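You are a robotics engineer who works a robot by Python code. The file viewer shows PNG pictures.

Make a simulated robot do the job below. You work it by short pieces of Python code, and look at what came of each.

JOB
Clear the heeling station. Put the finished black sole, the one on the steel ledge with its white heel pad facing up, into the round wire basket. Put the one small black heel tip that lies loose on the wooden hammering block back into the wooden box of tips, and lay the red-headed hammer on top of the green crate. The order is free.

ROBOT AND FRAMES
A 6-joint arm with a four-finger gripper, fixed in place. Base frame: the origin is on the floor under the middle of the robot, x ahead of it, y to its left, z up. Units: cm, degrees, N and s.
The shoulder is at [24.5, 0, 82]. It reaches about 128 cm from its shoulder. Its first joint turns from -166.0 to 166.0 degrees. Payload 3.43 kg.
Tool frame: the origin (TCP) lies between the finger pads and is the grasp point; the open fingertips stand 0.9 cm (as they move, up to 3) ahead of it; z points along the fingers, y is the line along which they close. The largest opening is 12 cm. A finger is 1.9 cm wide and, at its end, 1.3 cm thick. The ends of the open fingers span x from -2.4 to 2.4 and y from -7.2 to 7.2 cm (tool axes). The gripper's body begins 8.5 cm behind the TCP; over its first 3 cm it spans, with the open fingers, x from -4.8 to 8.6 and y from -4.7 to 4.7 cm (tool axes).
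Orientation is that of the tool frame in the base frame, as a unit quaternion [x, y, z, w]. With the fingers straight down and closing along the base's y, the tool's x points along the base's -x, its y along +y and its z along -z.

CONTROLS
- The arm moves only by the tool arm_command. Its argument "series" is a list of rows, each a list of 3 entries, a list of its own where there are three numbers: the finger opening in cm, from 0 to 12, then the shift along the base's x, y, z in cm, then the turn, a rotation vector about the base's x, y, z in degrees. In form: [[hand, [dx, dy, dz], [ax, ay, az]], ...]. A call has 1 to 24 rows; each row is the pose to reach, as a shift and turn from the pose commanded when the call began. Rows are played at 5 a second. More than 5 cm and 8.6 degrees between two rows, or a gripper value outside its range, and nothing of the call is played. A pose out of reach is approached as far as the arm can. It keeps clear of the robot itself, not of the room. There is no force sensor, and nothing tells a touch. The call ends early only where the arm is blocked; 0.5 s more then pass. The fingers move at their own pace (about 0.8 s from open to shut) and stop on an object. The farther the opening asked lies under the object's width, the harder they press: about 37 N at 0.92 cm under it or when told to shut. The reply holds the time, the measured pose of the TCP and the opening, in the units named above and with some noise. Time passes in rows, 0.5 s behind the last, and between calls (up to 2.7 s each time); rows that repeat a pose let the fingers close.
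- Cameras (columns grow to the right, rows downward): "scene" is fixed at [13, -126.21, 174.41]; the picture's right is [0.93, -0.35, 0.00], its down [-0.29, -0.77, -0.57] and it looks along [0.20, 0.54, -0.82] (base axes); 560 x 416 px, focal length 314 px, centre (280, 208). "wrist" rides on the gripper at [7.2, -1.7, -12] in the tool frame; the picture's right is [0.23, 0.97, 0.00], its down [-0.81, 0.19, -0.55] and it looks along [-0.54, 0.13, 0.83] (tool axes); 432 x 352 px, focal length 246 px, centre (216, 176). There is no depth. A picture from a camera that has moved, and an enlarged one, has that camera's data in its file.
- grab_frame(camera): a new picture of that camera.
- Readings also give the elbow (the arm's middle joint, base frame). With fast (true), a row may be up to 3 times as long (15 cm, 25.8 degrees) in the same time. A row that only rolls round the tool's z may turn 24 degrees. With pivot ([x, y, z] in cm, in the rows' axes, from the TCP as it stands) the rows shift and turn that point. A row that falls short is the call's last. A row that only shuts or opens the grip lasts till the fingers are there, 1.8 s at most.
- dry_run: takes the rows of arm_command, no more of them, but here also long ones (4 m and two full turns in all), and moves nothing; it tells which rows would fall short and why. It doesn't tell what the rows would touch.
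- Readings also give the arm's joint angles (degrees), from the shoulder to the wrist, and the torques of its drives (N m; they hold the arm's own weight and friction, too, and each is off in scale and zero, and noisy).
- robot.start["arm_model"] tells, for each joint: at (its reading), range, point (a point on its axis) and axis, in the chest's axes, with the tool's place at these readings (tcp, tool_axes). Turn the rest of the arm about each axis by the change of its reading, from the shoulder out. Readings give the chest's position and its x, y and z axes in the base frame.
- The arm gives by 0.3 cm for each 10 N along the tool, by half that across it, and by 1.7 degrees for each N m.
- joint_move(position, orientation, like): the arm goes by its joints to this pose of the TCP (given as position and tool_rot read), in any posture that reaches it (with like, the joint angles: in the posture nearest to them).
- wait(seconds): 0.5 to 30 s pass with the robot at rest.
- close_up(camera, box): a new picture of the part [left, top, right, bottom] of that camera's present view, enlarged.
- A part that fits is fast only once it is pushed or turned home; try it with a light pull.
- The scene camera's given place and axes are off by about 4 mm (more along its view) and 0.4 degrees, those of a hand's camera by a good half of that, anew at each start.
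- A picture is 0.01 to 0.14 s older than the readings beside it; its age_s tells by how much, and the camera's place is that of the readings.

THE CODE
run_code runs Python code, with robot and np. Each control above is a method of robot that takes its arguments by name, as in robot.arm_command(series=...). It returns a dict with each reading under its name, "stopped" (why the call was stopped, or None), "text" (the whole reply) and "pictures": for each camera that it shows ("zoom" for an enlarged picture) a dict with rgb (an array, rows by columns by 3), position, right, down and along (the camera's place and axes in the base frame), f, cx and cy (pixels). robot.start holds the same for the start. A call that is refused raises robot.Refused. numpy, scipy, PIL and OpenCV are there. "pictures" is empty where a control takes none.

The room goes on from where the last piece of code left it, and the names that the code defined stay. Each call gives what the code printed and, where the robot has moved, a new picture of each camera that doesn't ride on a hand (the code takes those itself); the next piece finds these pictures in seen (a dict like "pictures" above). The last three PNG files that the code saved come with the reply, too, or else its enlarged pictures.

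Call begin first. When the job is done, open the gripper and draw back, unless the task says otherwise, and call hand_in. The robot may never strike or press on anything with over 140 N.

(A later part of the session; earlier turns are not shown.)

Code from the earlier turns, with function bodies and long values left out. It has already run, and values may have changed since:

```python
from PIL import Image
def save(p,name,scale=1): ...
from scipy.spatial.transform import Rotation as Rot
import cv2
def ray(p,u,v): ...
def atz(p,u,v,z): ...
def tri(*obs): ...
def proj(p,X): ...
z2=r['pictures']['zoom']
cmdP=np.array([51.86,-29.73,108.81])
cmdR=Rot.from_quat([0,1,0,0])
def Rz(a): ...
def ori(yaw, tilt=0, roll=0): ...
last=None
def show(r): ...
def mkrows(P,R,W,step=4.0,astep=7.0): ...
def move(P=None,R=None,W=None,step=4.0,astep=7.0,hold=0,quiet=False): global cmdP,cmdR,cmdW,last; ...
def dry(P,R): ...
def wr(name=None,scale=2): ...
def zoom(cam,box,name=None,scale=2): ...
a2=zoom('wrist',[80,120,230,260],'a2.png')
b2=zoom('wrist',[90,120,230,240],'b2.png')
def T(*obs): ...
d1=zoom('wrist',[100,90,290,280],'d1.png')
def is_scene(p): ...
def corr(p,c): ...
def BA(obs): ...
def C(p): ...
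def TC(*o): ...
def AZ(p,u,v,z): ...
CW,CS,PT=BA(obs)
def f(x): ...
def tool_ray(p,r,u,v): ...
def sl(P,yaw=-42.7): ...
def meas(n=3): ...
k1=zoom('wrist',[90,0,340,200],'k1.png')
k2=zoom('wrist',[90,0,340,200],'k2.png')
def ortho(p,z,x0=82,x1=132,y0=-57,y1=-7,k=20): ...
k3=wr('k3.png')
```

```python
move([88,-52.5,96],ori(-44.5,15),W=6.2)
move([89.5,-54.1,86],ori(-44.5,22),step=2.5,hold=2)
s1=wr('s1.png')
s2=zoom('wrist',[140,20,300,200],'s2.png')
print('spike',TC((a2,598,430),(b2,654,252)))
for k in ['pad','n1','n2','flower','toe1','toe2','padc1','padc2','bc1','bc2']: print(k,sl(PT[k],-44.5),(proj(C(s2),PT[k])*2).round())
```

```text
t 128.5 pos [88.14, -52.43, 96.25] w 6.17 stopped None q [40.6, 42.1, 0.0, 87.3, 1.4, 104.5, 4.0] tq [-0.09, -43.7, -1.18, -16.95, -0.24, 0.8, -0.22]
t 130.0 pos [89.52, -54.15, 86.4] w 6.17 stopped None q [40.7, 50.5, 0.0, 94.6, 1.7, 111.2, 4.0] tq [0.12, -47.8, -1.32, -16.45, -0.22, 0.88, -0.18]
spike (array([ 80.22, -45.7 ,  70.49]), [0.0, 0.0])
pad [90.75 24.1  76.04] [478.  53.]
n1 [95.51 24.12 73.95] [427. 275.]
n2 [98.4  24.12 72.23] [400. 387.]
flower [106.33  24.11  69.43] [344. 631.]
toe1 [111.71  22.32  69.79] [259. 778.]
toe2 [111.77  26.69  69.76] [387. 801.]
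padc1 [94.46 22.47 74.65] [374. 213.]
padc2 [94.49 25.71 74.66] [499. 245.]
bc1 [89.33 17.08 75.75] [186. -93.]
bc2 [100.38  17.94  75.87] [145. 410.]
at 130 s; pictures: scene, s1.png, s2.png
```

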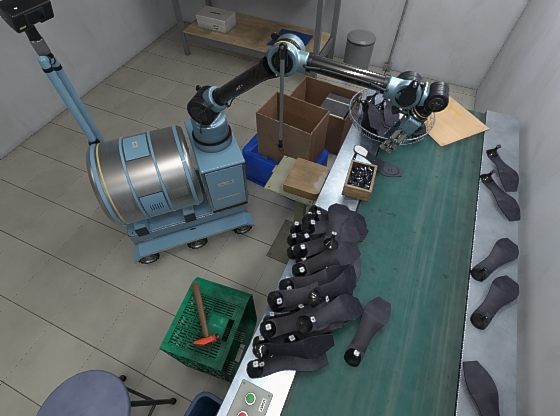

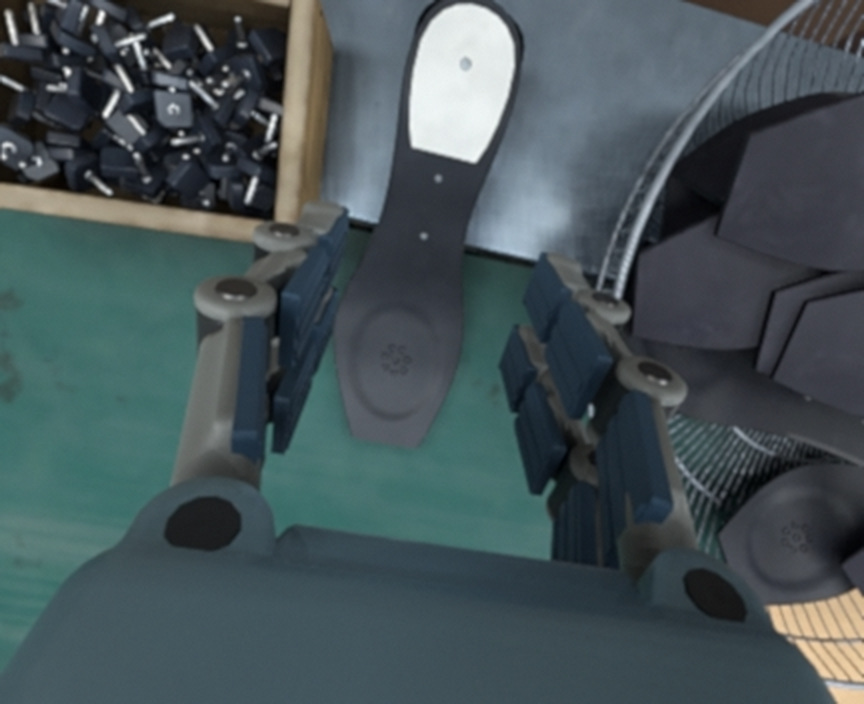

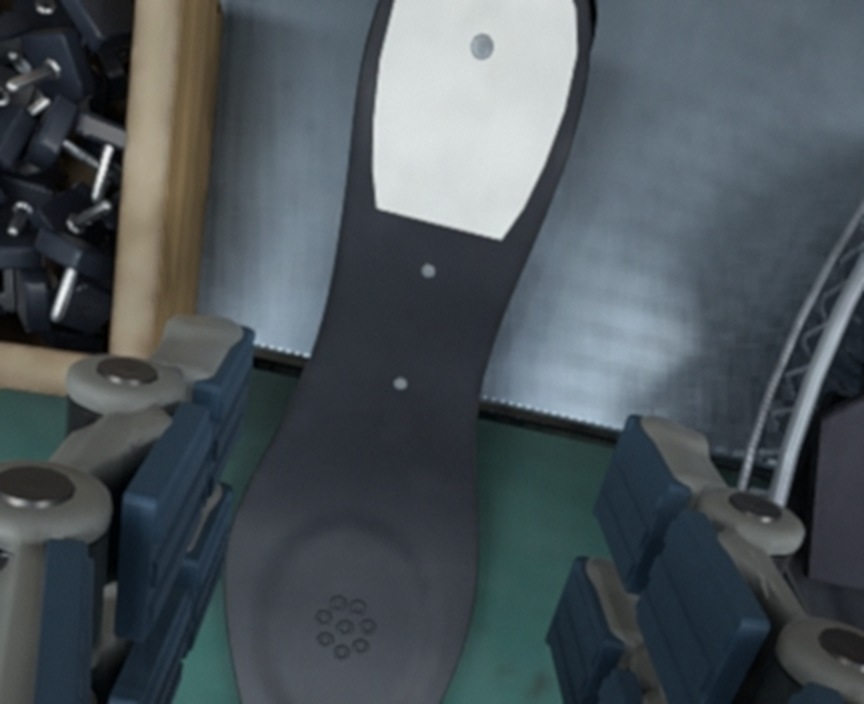

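```python
S=[88,90.75,94.47,95.51,98.4,101,103,106.3,111.7];Z=[76.4,76.0,74.6,73.95,72.23,70.6,69.8,69.43,69.8]
def onsole(p,u,v):
    z=74
    for i in range(20):
        q=sl(AZ(p,u,v,z),-44.5); z=0.5*z+0.5*np.interp(q[0],S,Z)
    return q
img=np.asarray(s2['rgb']).astype(float).mean(2)
L=[(376,10),(361,60),(353,120),(346,180),(338,240),(328,295),(315,345),(300,390),(277,440),(248,490),(229,540),(226,590)]
Rr=[(590,50),(581,110),(562,170),(540,225),(516,280),(497,330),(484,380),(477,430),(477,490),(478,550),(472,610)]
for u,v in L: print('L',onsole(s2,u,v))
for u,v in Rr: print('R',onsole(s2,u,v))
im=Image.fromarray(np.asarray(s2['rgb']).astype(np.uint8)).resize((864,704),Image.LANCZOS);a=np.array(im)
a=(255*(a/255.)**0.6).astype(np.uint8)
for u,v in L+Rr: cv2.circle(a,(u,v),2,(255,0,0),-1)
Image.fromarray(a).save('chk.png')
```

```text
L [90.45 21.62 76.04]
L [91.45 21.49 75.74]
L [92.64 21.55 75.29]
L [93.89 21.63 74.82]
L [95.2  21.7  74.14]
L [96.5  21.69 73.36]
L [97.79 21.57 72.59]
L [99.07 21.37 71.81]
L [100.65  20.94  70.82]
L [102.37  20.3   70.05]
L [104.07  19.97  69.68]
L [105.72  20.15  69.5 ]
R [90.09 26.63 76.1 ]
R [91.28 26.8  75.8 ]
R [92.56 26.76 75.32]
R [93.81 26.6  74.85]
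R [95.13 26.42 74.19]
R [96.39 26.32 73.43]
R [97.7  26.39 72.64]
R [99.1  26.62 71.79]
R [100.86  27.19  70.69]
R [102.76  27.78  69.9 ]
R [104.77  28.09  69.6 ]
at 130 s; pictures: chk.png
```

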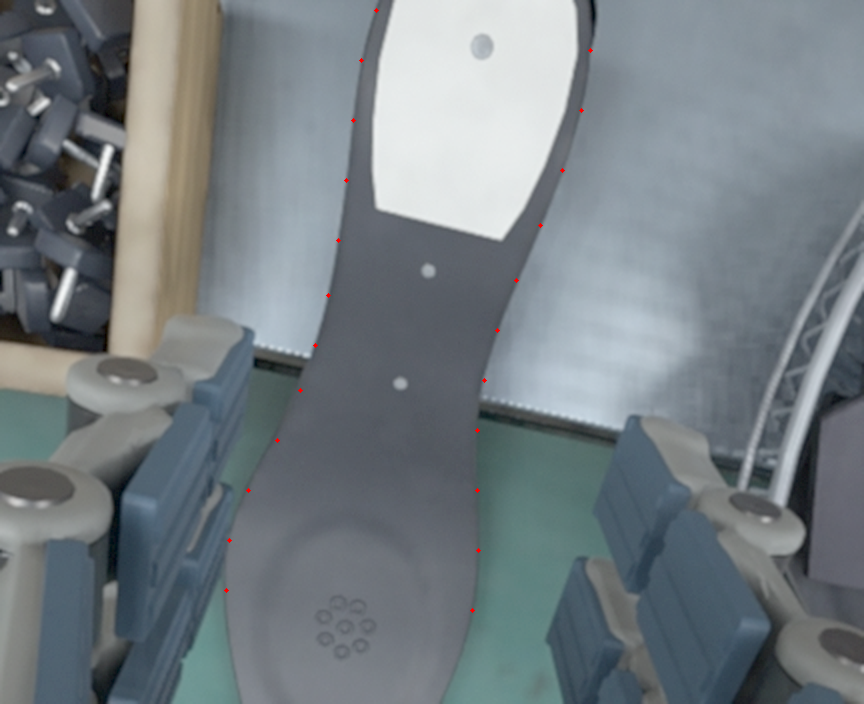

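```python
move([86.9,-51.65,78.3],W=6.4,step=2,hold=1)
move([85.85,-50.64,74.8],step=1,hold=2)
m=meas(2);print(m,sl(m[0],-44.5))
s3=wr('s3.png')
zs=zoom('scene',[340,125,410,195],'zs.png')
```

```text
t 131.4 pos [86.75, -51.77, 78.73] w 6.35 stopped None q [40.7, 47.6, 0.0, 107.3, 1.6, 111.2, 4.1] tq [0.25, -45.31, -1.08, -15.71, -0.22, 1.1, -0.19]
t 132.7 pos [85.77, -50.66, 75.08] w 6.35 stopped None q [40.5, 47.5, 0.0, 112.3, 1.7, 111.2, 4.2] tq [0.29, -44.75, -1.15, -15.67, -0.19, 1.04, -0.21]
(array([ 85.78, -50.66,  75.09]), array([  0.05, -45.14,  -1.24, -15.12,  -0.22,   1.  ,  -0.18]), np.float64(6.35), [0.372, 0.909, 0.069, -0.176]) [96.69 23.99 75.09]
at 134 s; pictures: scene, s3.png, zs.png
```

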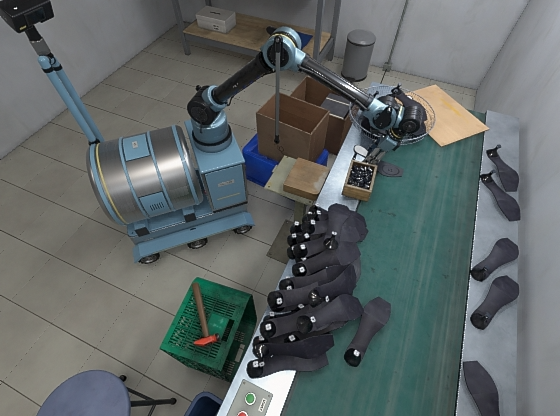

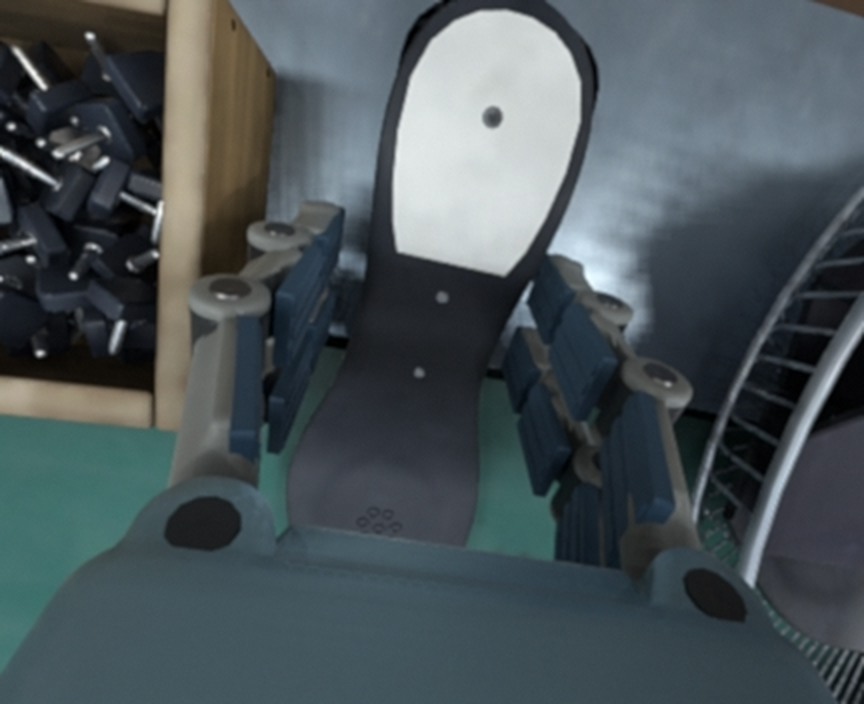

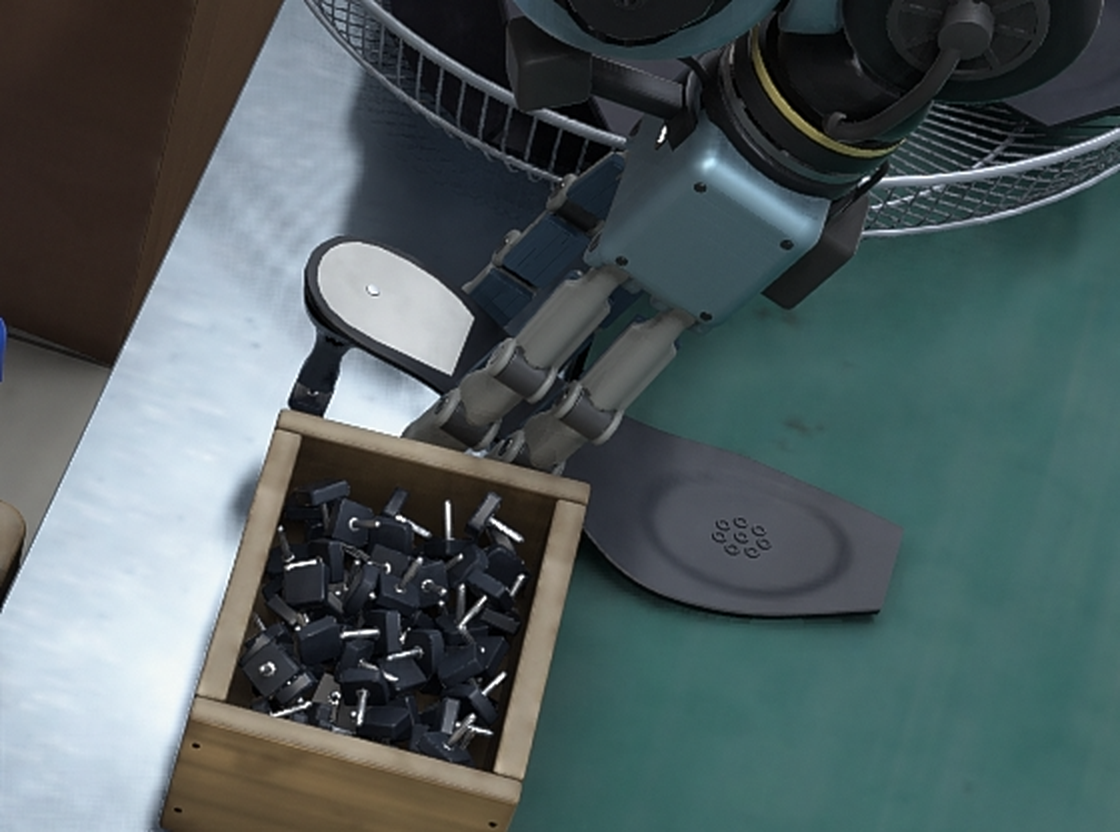

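```python
move(W=5.4,hold=2)
move(W=4.1,hold=4)
s4=wr('s4.png')
gripP=np.array(last['position']);gripR=Rot.from_quat(last['tool_rot'])
move(cmdP+[0,0,3],step=0.8,hold=2)
s5=wr('s5.png')
zs=zoom('scene',[340,125,410,195],'zs.png')
```

```text
t 134.7 pos [85.77, -50.62, 75.07] w 5.37 stopped None q [40.5, 47.5, 0.0, 112.3, 1.7, 111.3, 4.2] tq [0.04, -45.03, -1.3, -15.37, -0.2, 0.98, -0.2]
t 136.1 pos [85.8, -50.66, 75.13] w 5.0 stopped None q [40.5, 47.5, 0.0, 112.2, 1.6, 111.4, 4.3] tq [-0.01, -44.98, -1.22, -15.14, -0.12, 0.75, -0.22]
t 137.4 pos [85.88, -50.79, 77.92] w 5.0 stopped None q [40.5, 46.2, 0.0, 109.3, 1.6, 111.4, 4.2] tq [0.05, -44.79, -1.35, -15.73, -0.11, 1.15, -0.2]
at 137 s; pictures: scene, s4.png, s5.png, zs.png
```

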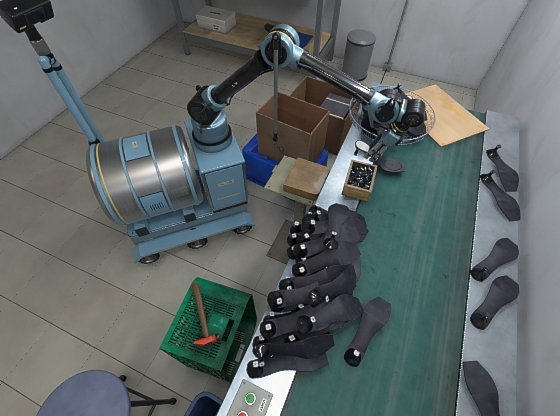

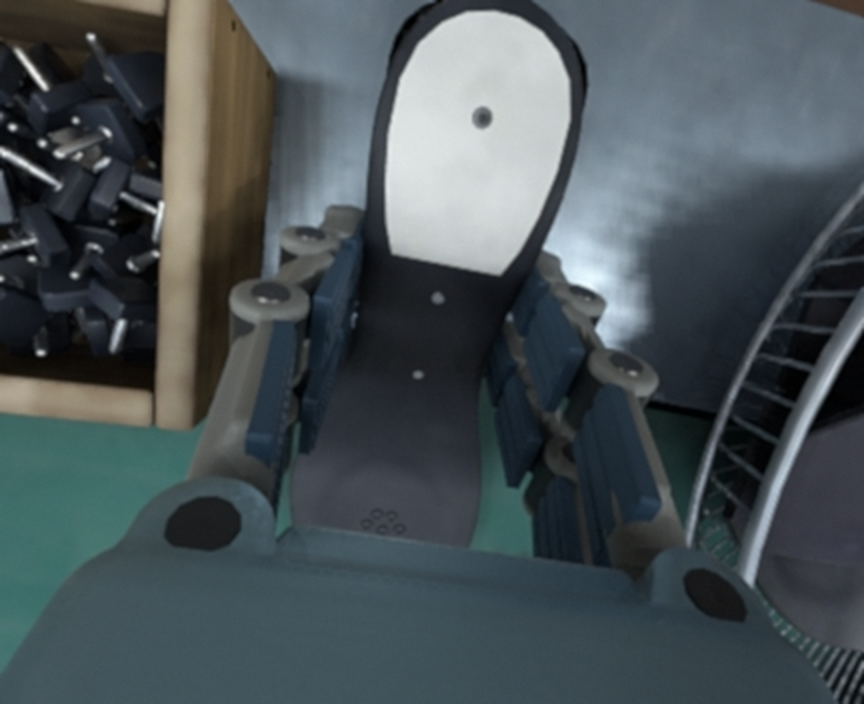

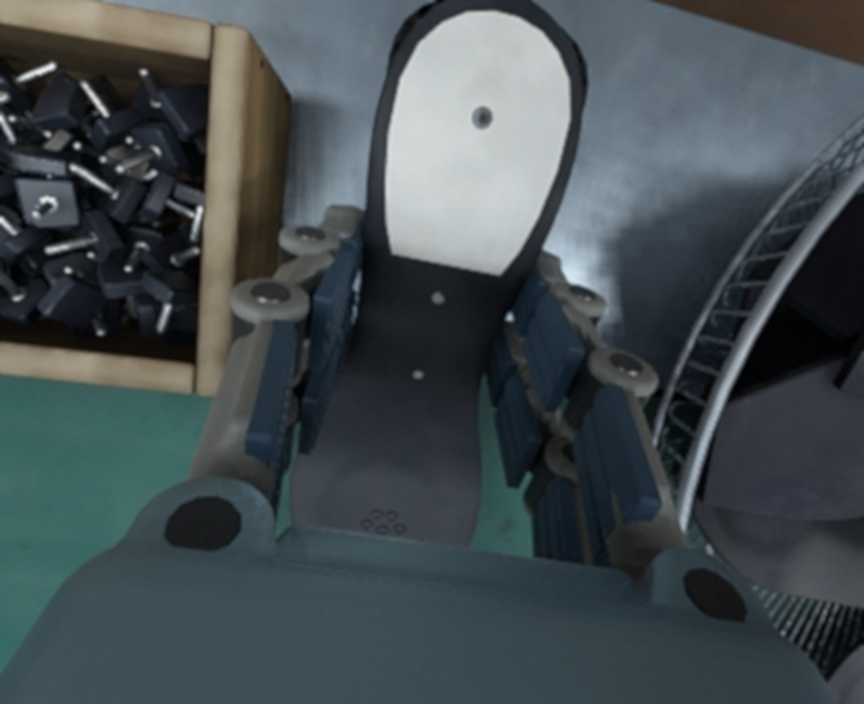

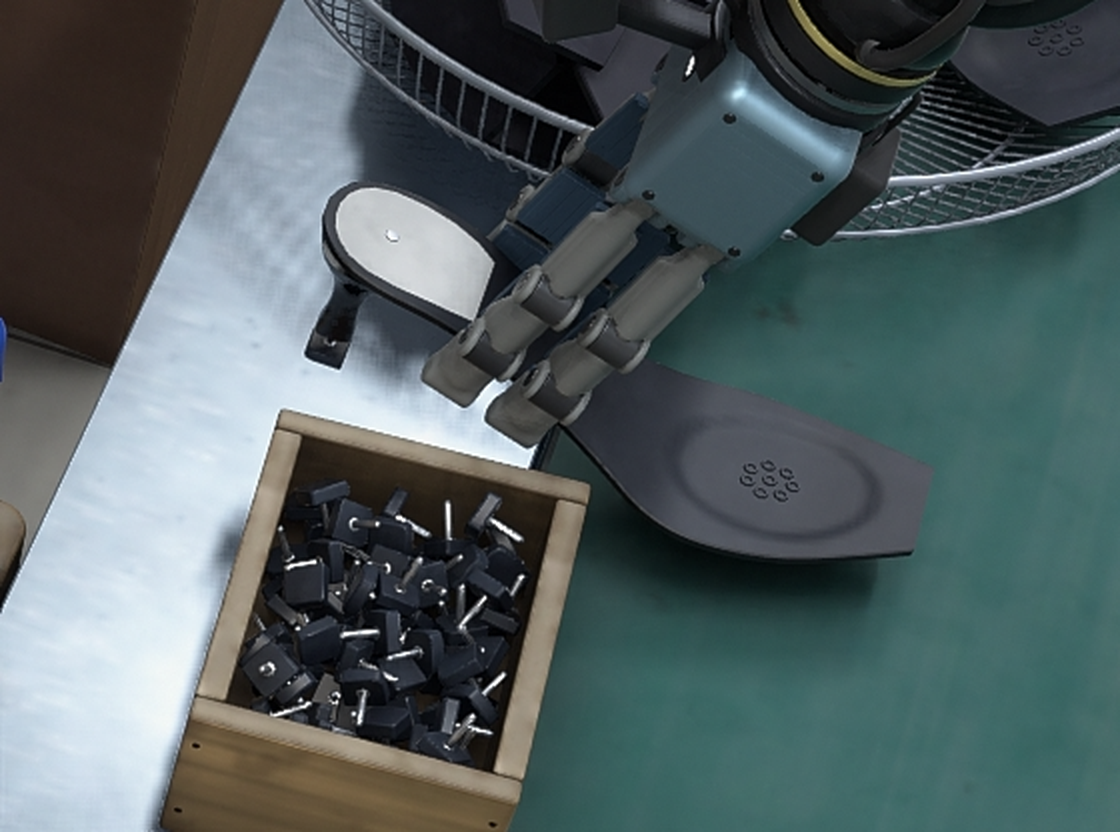

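```python
move([87,-52,90],step=2.5)
def W3(s,l,z,yaw=-44.5):
    a=np.radians(yaw); return np.array([s*np.cos(a)-l*np.sin(a),s*np.sin(a)+l*np.cos(a),z])
SP={'spike':W3(89.5,24.0,69.5),'heelback':W3(87.6,24,76.3),'pad':W3(90.75,24,76),'waist':W3(96.2,24,73.1),'bend':W3(103,24.1,69.3),'ballL':W3(104.5,20.1,69.2),'ballR':W3(104.5,28.1,69.2),'toe':W3(111.7,24.5,69.4)}
SP={k:gripR.inv().apply(v-gripP) for k,v in SP.items()}
Rt=ori(33,0); Pt=np.array([105.8,-45,71])-Rt.apply(SP['spike']);print('TCP',Pt.round(2))
for k,v in SP.items():
    q=Pt+Rt.apply(v); print(k,q.round(1),'r',np.hypot(q[0]-107.2,q[1]+31.3).round(1))
for P in ([100,-48,92],Pt+[0,0,12],Pt+[0,0,8],Pt): dry(P,Rt)
```

```text
t 138.9 pos [87.04, -52.18, 90.12] w 5.0 stopped None q [40.8, 45.1, 0.0, 94.1, 1.5, 111.3, 3.9] tq [-0.13, -45.32, -1.22, -16.87, -0.12, 1.16, -0.16]
TCP [109.66 -42.55  78.92]
spike [105.8 -45.   71. ] r 13.8
heelback [102.2 -47.4  76.6] r 16.8
pad [104.8 -45.7  77.5] r 14.6
waist [109.9 -42.4  76.8] r 11.4
bend [116.3 -38.1  75.9] r 11.3
ballL [119.7 -40.6  76.3] r 15.6
ballR [115.3 -33.9  76.4] r 8.5
toe [122.8 -33.4  79.2] r 15.8
every row is in reach
every row is in reach
every row is in reach
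every row is in reach
at 139 s; pictures: scene
```

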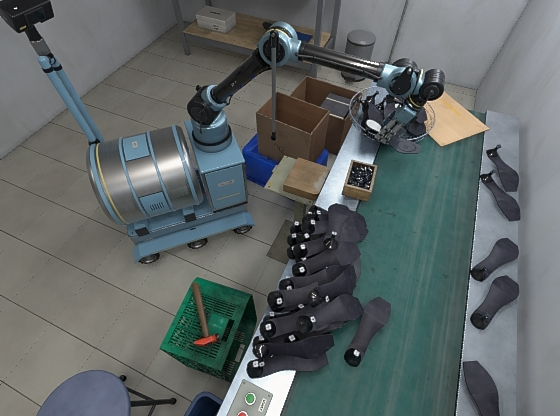

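```python
move([99,-49,93],ori(0,8),step=3,astep=6)
move(Pt+[0,0,12],Rt,step=3,astep=6)
move(Pt+[0,0,6],step=2,hold=2)
p1=wr('p1.png')
zp=zoom('scene',[360,80,445,165],'zp.png')
m=meas();print(m)
```

```text
t 140.9 pos [98.85, -48.99, 93.17] w 5.0 stopped None q [32.6, 46.8, 0.0, 86.7, -4.3, 95.7, -33.0] tq [0.66, -46.27, -1.01, -17.45, -0.49, 0.46, -0.16]
t 142.7 pos [109.56, -42.68, 90.96] w 5.0 stopped None q [27.1, 53.1, 0.0, 83.7, 0.4, 89.1, -60.3] tq [0.69, -50.01, -1.33, -17.34, -0.3, 0.02, -0.22]
t 143.8 pos [109.69, -42.68, 85.03] w 5.0 stopped None q [27.0, 52.8, 0.0, 91.7, 0.4, 89.1, -60.2] tq [0.35, -50.04, -1.23, -17.78, -0.24, 0.0, -0.16]
(array([109.69, -42.69,  85.04]), array([  0.13, -49.77,  -1.25, -17.77,  -0.3 ,   0.09,  -0.15]), np.float64(5.0), [-0.286, 0.958, -0.002, 0.001])
at 145 s; pictures: scene, p1.png, zp.png
```

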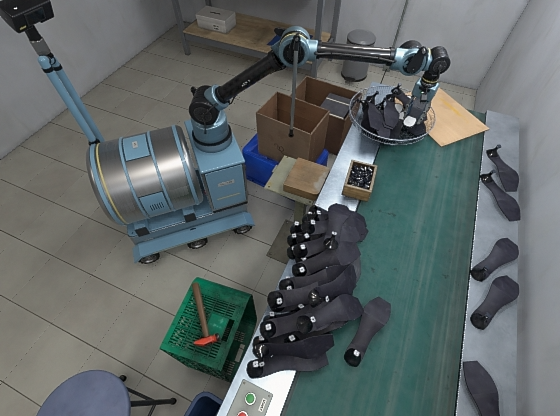

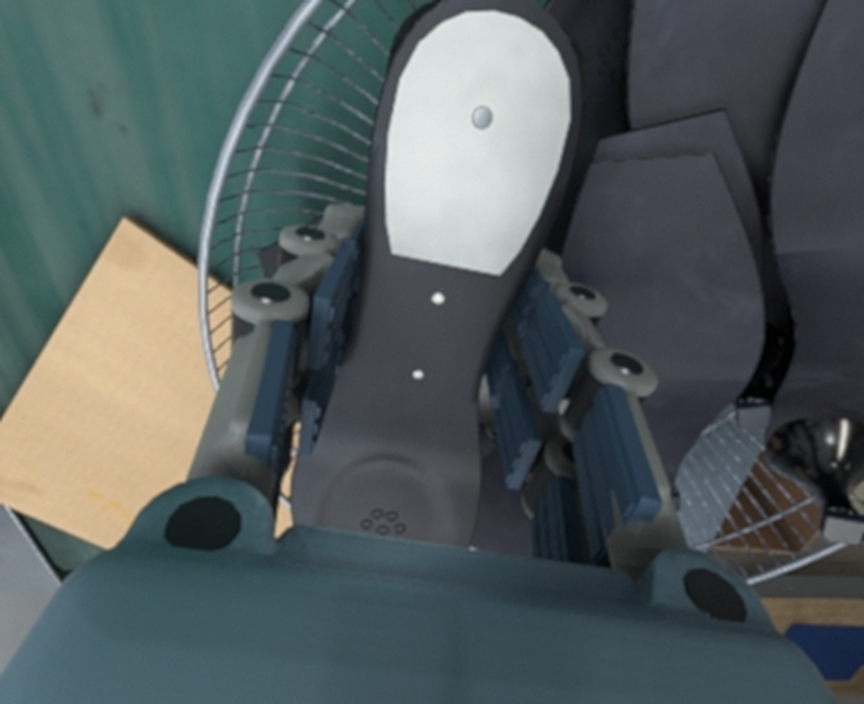

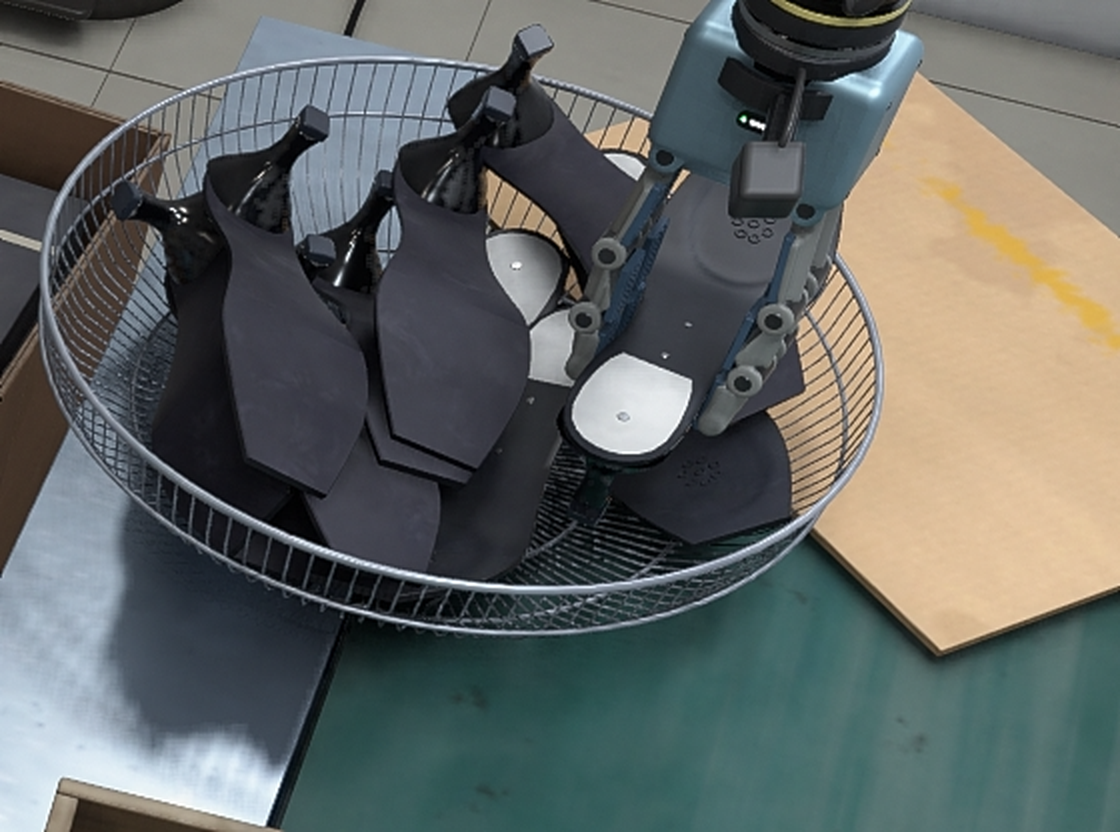

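```python
def padc(p):
    g=np.asarray(p['rgb']).astype(float).mean(2); sub=g[0:145,180:305]
    th=(np.percentile(sub,85)+np.percentile(sub,15))/2+20
    n,lab,st,cen=cv2.connectedComponentsWithStats((sub>th).astype(np.uint8)); i=1+np.argmax(st[1:,4]); return cen[i].round(1),st[i,4]
print(padc(p1))
c0=padc(p1)[0]
move(Pt+[0,0,3.6],step=1,hold=1); base=meas(3)[1]; print(base)
for dz in np.arange(3.2,-1.3,-0.4):
    move(Pt+[0,0,dz],hold=1,quiet=True); m=meas(2); pc=padc(wr()); print(round(dz,1),m[0],(m[1]-base).round(2),m[2],pc)
    if m[1][3]-base[3]>1.0 or m[1][1]-base[1]>2.0 or abs(m[1][5]-base[5])>0.2 or abs(m[1][4]-base[4])>0.2 or np.linalg.norm(pc[0]-c0)>3: break
p2=wr('p2.png')
zp=zoom('scene',[360,80,445,165],'zp.png')
```

```text
(array([56.8, 70.1]), np.int32(9571))
t 146.4 pos [109.81, -42.5, 82.59] w 5.0 stopped None q [27.0, 53.1, 0.0, 94.5, 0.3, 89.2, -60.2] tq [-0.2, -50.02, -1.43, -18.14, -0.37, 0.18, -0.16]
[  0.05 -49.83  -1.32 -17.53  -0.24   0.11  -0.2 ]
3.2 [109.73 -42.67  82.24] [ 0.16 -0.03 -0.01 -0.17  0.04 -0.03  0.  ] 5.0 (array([56.8, 70.1]), np.int32(9631))
2.8 [109.65 -42.5   81.88] [-0.03  0.06  0.09 -0.31  0.   -0.01  0.01] 5.0 (array([56.8, 70.1]), np.int32(9599))
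2.4 [109.56 -42.66  81.42] [ 0.07  0.07  0.02 -0.16 -0.02 -0.01  0.02] 5.0 (array([56.8, 70.1]), np.int32(9600))
2.0 [109.66 -42.67  81.08] [-0.1  -0.11  0.01 -0.21 -0.01  0.    0.02] 5.0 (array([56.7, 70.1]), np.int32(9610))
1.6 [109.62 -42.66  80.7 ] [ 0.03 -0.22  0.03  0.06  0.02 -0.02  0.  ] 5.0 (array([56.7, 70.1]), np.int32(9609))
1.2 [109.6  -42.78  80.26] [-0.24  0.11  0.06  0.17  0.02  0.02  0.  ] 5.0 (array([56.7, 70.1]), np.int32(9605))
0.8 [109.58 -42.7   79.94] [-1.39  0.65  0.    0.93 -0.05  0.34 -0.18] 5.0 (array([56.7, 70.1]), np.int32(9587))
at 159 s; pictures: scene, p2.png, zp.png
```

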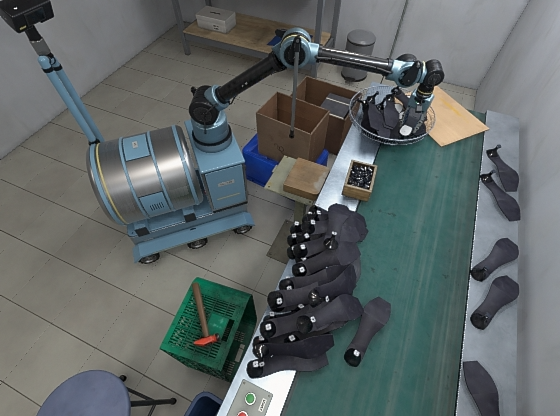

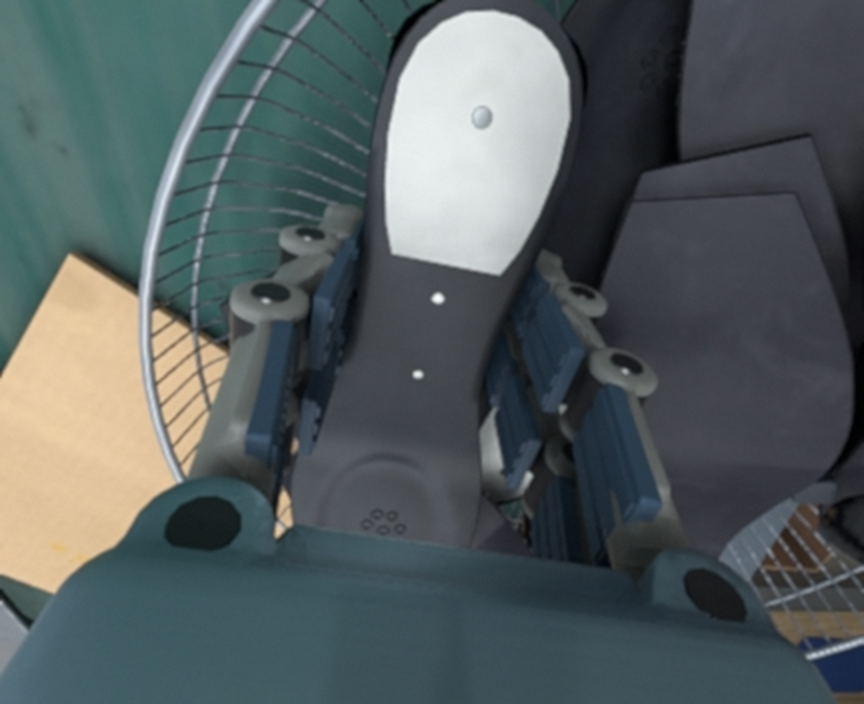

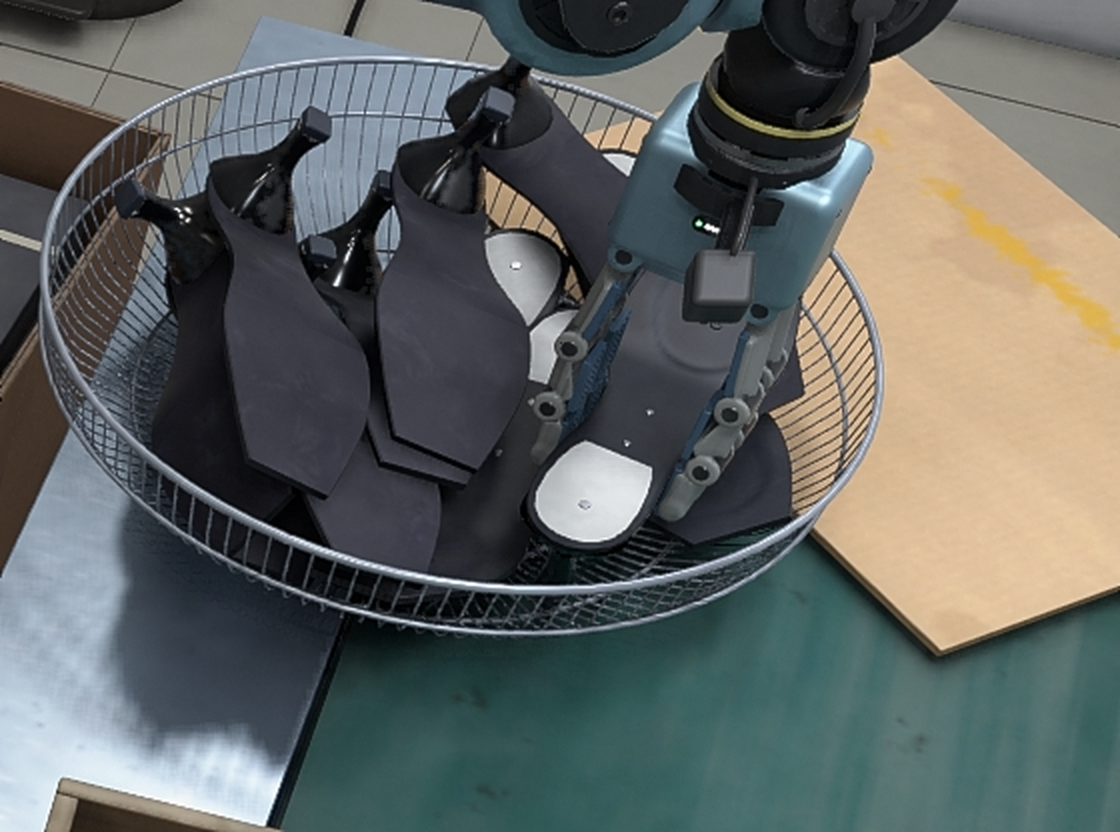

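```python
piv=cmdP+cmdR.apply(SP['bend'])+np.array([1.7,1.1,0.8]); offs=cmdR.inv().apply(piv-cmdP)
b2_=meas(2)[1]
for t in (-1.5,-3,-4.5,-6,-7.5):
    Rn=ori(33,t); move(piv-Rn.apply(offs),Rn,hold=1,quiet=True); m=meas(2); pc=padc(wr()); print(t,m[0],(m[1]-base).round(2),pc,(m[0]+Rn.apply(SP['spike'])).round(1))
    if m[1][3]-b2_[3]>0.9 or m[1][1]-b2_[1]>1.8 or np.linalg.norm(pc[0]-c0)>2: break
zp=zoom('scene',[360,80,445,165],'zp.png')
```

```text
-1.5 [109.54 -42.7   79.49] [-1.12  1.   -0.08  0.71  0.06  0.05 -0.05] (array([56.7, 70.1]), np.int32(9597)) [105.9 -45.   71.5]
-3 [109.58 -42.72  79.52] [ 0.75  0.9   0.18  0.79 -0.02 -0.19 -0.02] (array([56.7, 70.1]), np.int32(9588)) [106.1 -44.9  71.4]
-4.5 [109.55 -42.64  79.25] [ 0.89  2.33  0.18  1.82  0.02 -0.37 -0.04] (array([56.7, 70.1]), np.int32(9601)) [106.2 -44.7  71. ]
at 165 s; pictures: scene, zp.png
```

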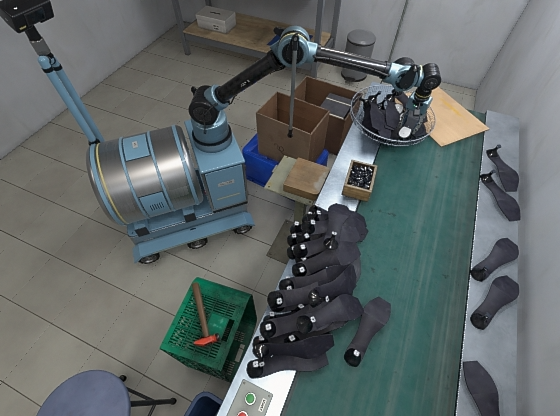

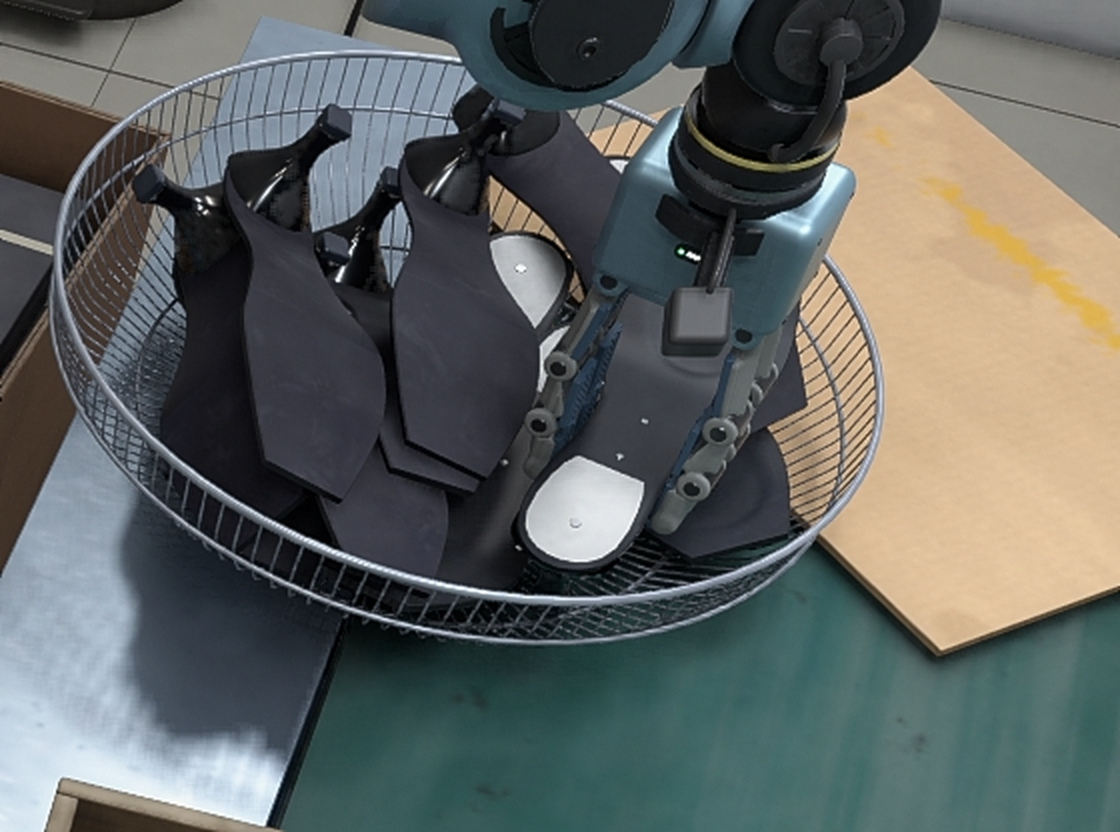

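```python
move(cmdP+[0,0,0.6],step=0.2,hold=2); m=meas(2); print(m[0],(m[1]-base).round(2))
zp0=zoom('scene',[360,80,445,165],'zp0.png')
move(W=5.35,hold=3)
move(W=6.2,hold=3)
p3=wr('p3.png')
zp=zoom('scene',[360,80,445,165],'zp.png')
```

```text
t 165.9 pos [109.64, -42.68, 79.69] w 5.0 stopped None q [28.0, 52.2, 0.0, 99.3, 4.0, 87.0, -61.0] tq [0.35, -48.42, -1.41, -16.93, -0.3, -0.16, -0.23]
[109.65 -42.68  79.69] [ 0.53  1.22  0.05  0.66  0.04 -0.27 -0.02]
t 168.3 pos [109.66, -42.75, 79.76] w 5.39 stopped None q [28.2, 52.2, 0.0, 99.3, 4.5, 87.1, -61.2] tq [-0.03, -49.11, -1.28, -17.27, -0.1, 0.02, -0.18]
t 169.5 pos [109.51, -42.75, 79.81] w 6.2 stopped None q [28.1, 51.9, 0.0, 99.6, 4.5, 86.7, -61.2] tq [0.29, -48.88, -1.37, -17.26, -0.1, 0.01, -0.19]
at 170 s; pictures: scene, zp0.png, p3.png, zp.png
```

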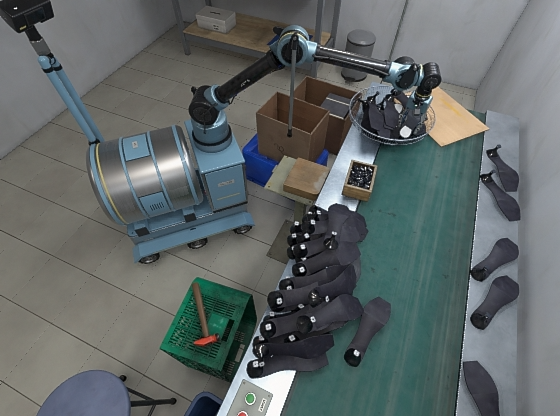

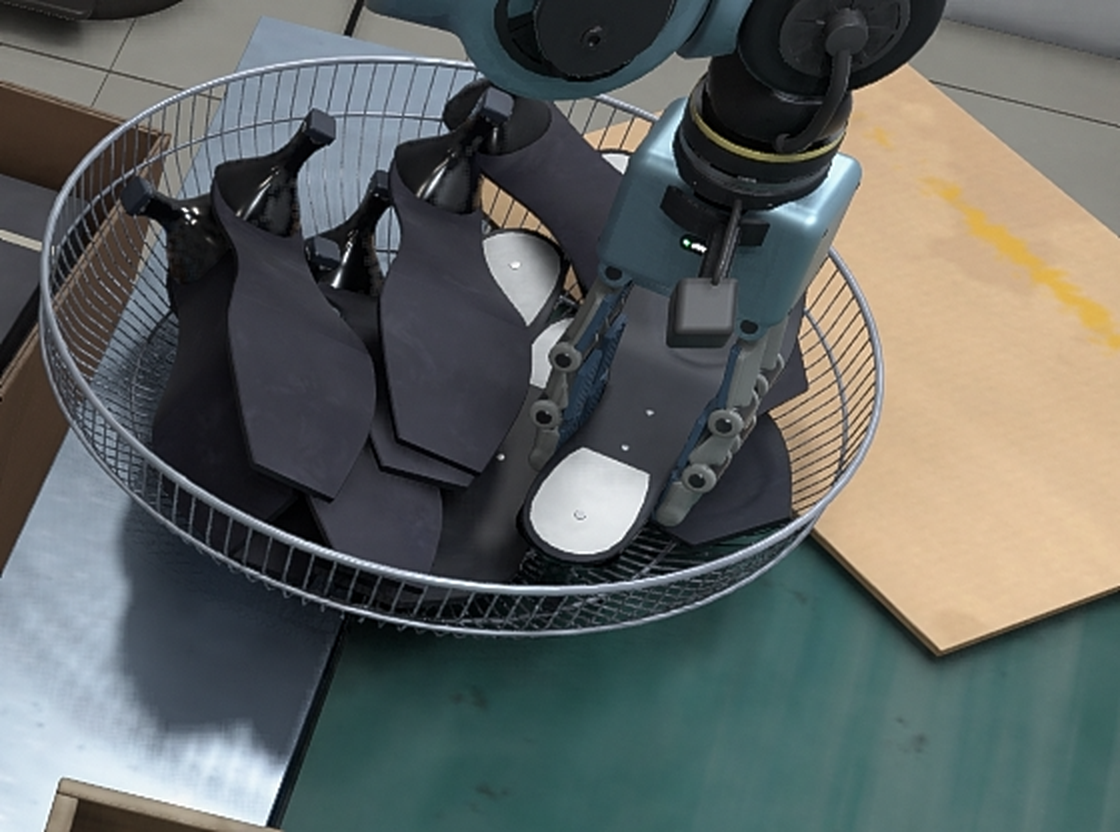

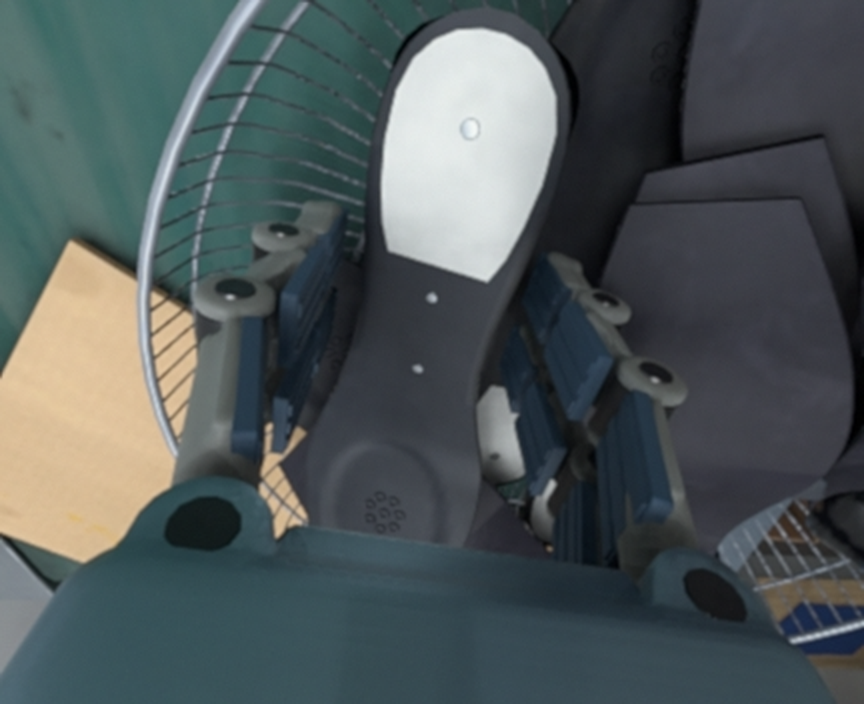

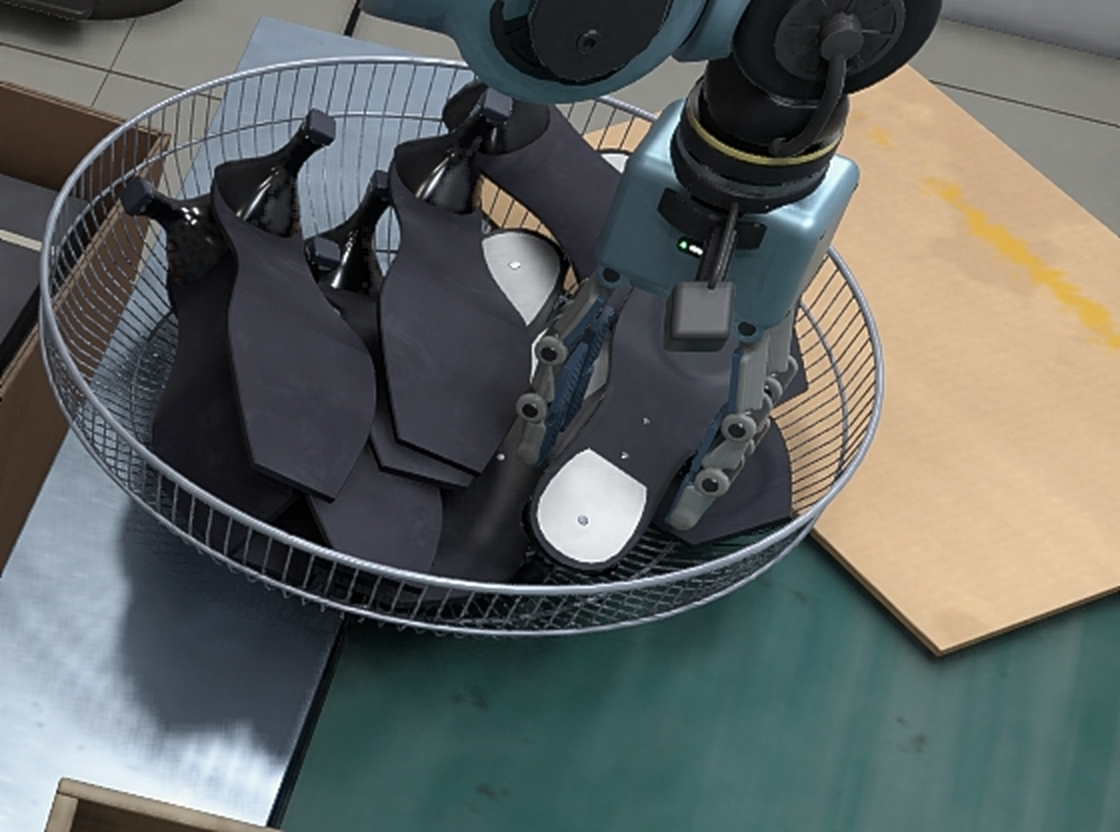

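```python
move(cmdP+[0,0,5],step=0.8)
move([105,-43,95],ori(25),step=2.5)
move([98,-44,100],ori(10,6),W=12,hold=2)
f1=wr('f1.png')
move([60,-35,110],ori(0))
robot.wait(seconds=4)
zf=zoom('scene',[340,70,450,190],'zf.png')
Image.fromarray(np.hstack([z2['rgb'],zf['rgb']]).astype(np.uint8)).resize((1680,624),Image.LANCZOS).save('cmp.png')
```

```text
t 171.4 pos [109.65, -42.67, 84.78] w 6.2 stopped None q [28.1, 51.0, 0.0, 93.8, 4.5, 86.7, -61.1] tq [-0.23, -48.67, -1.19, -17.25, -0.07, 0.01, -0.16]
t 172.8 pos [105.15, -43.21, 95.23] w 6.2 stopped None q [28.7, 46.0, 0.0, 84.3, 0.7, 88.8, -53.9] tq [-0.3, -47.43, -1.42, -17.09, -0.36, 0.18, -0.2]
t 174.1 pos [98.1, -44.34, 100.29] w 11.98 stopped None q [30.5, 40.9, 0.0, 82.0, -3.5, 93.8, -40.7] tq [-0.28, -43.75, -1.24, -17.27, -0.5, 0.39, -0.24]
t 177.3 pos [59.96, -35.03, 110.13] w 11.98 stopped None q [46.1, -6.3, 0.0, 85.1, 0.4, 89.1, -46.1] tq [0.19, -16.77, -1.51, -17.19, -0.18, 0.21, -0.19]
at 181 s; pictures: scene, f1.png, zf.png, cmp.png
```

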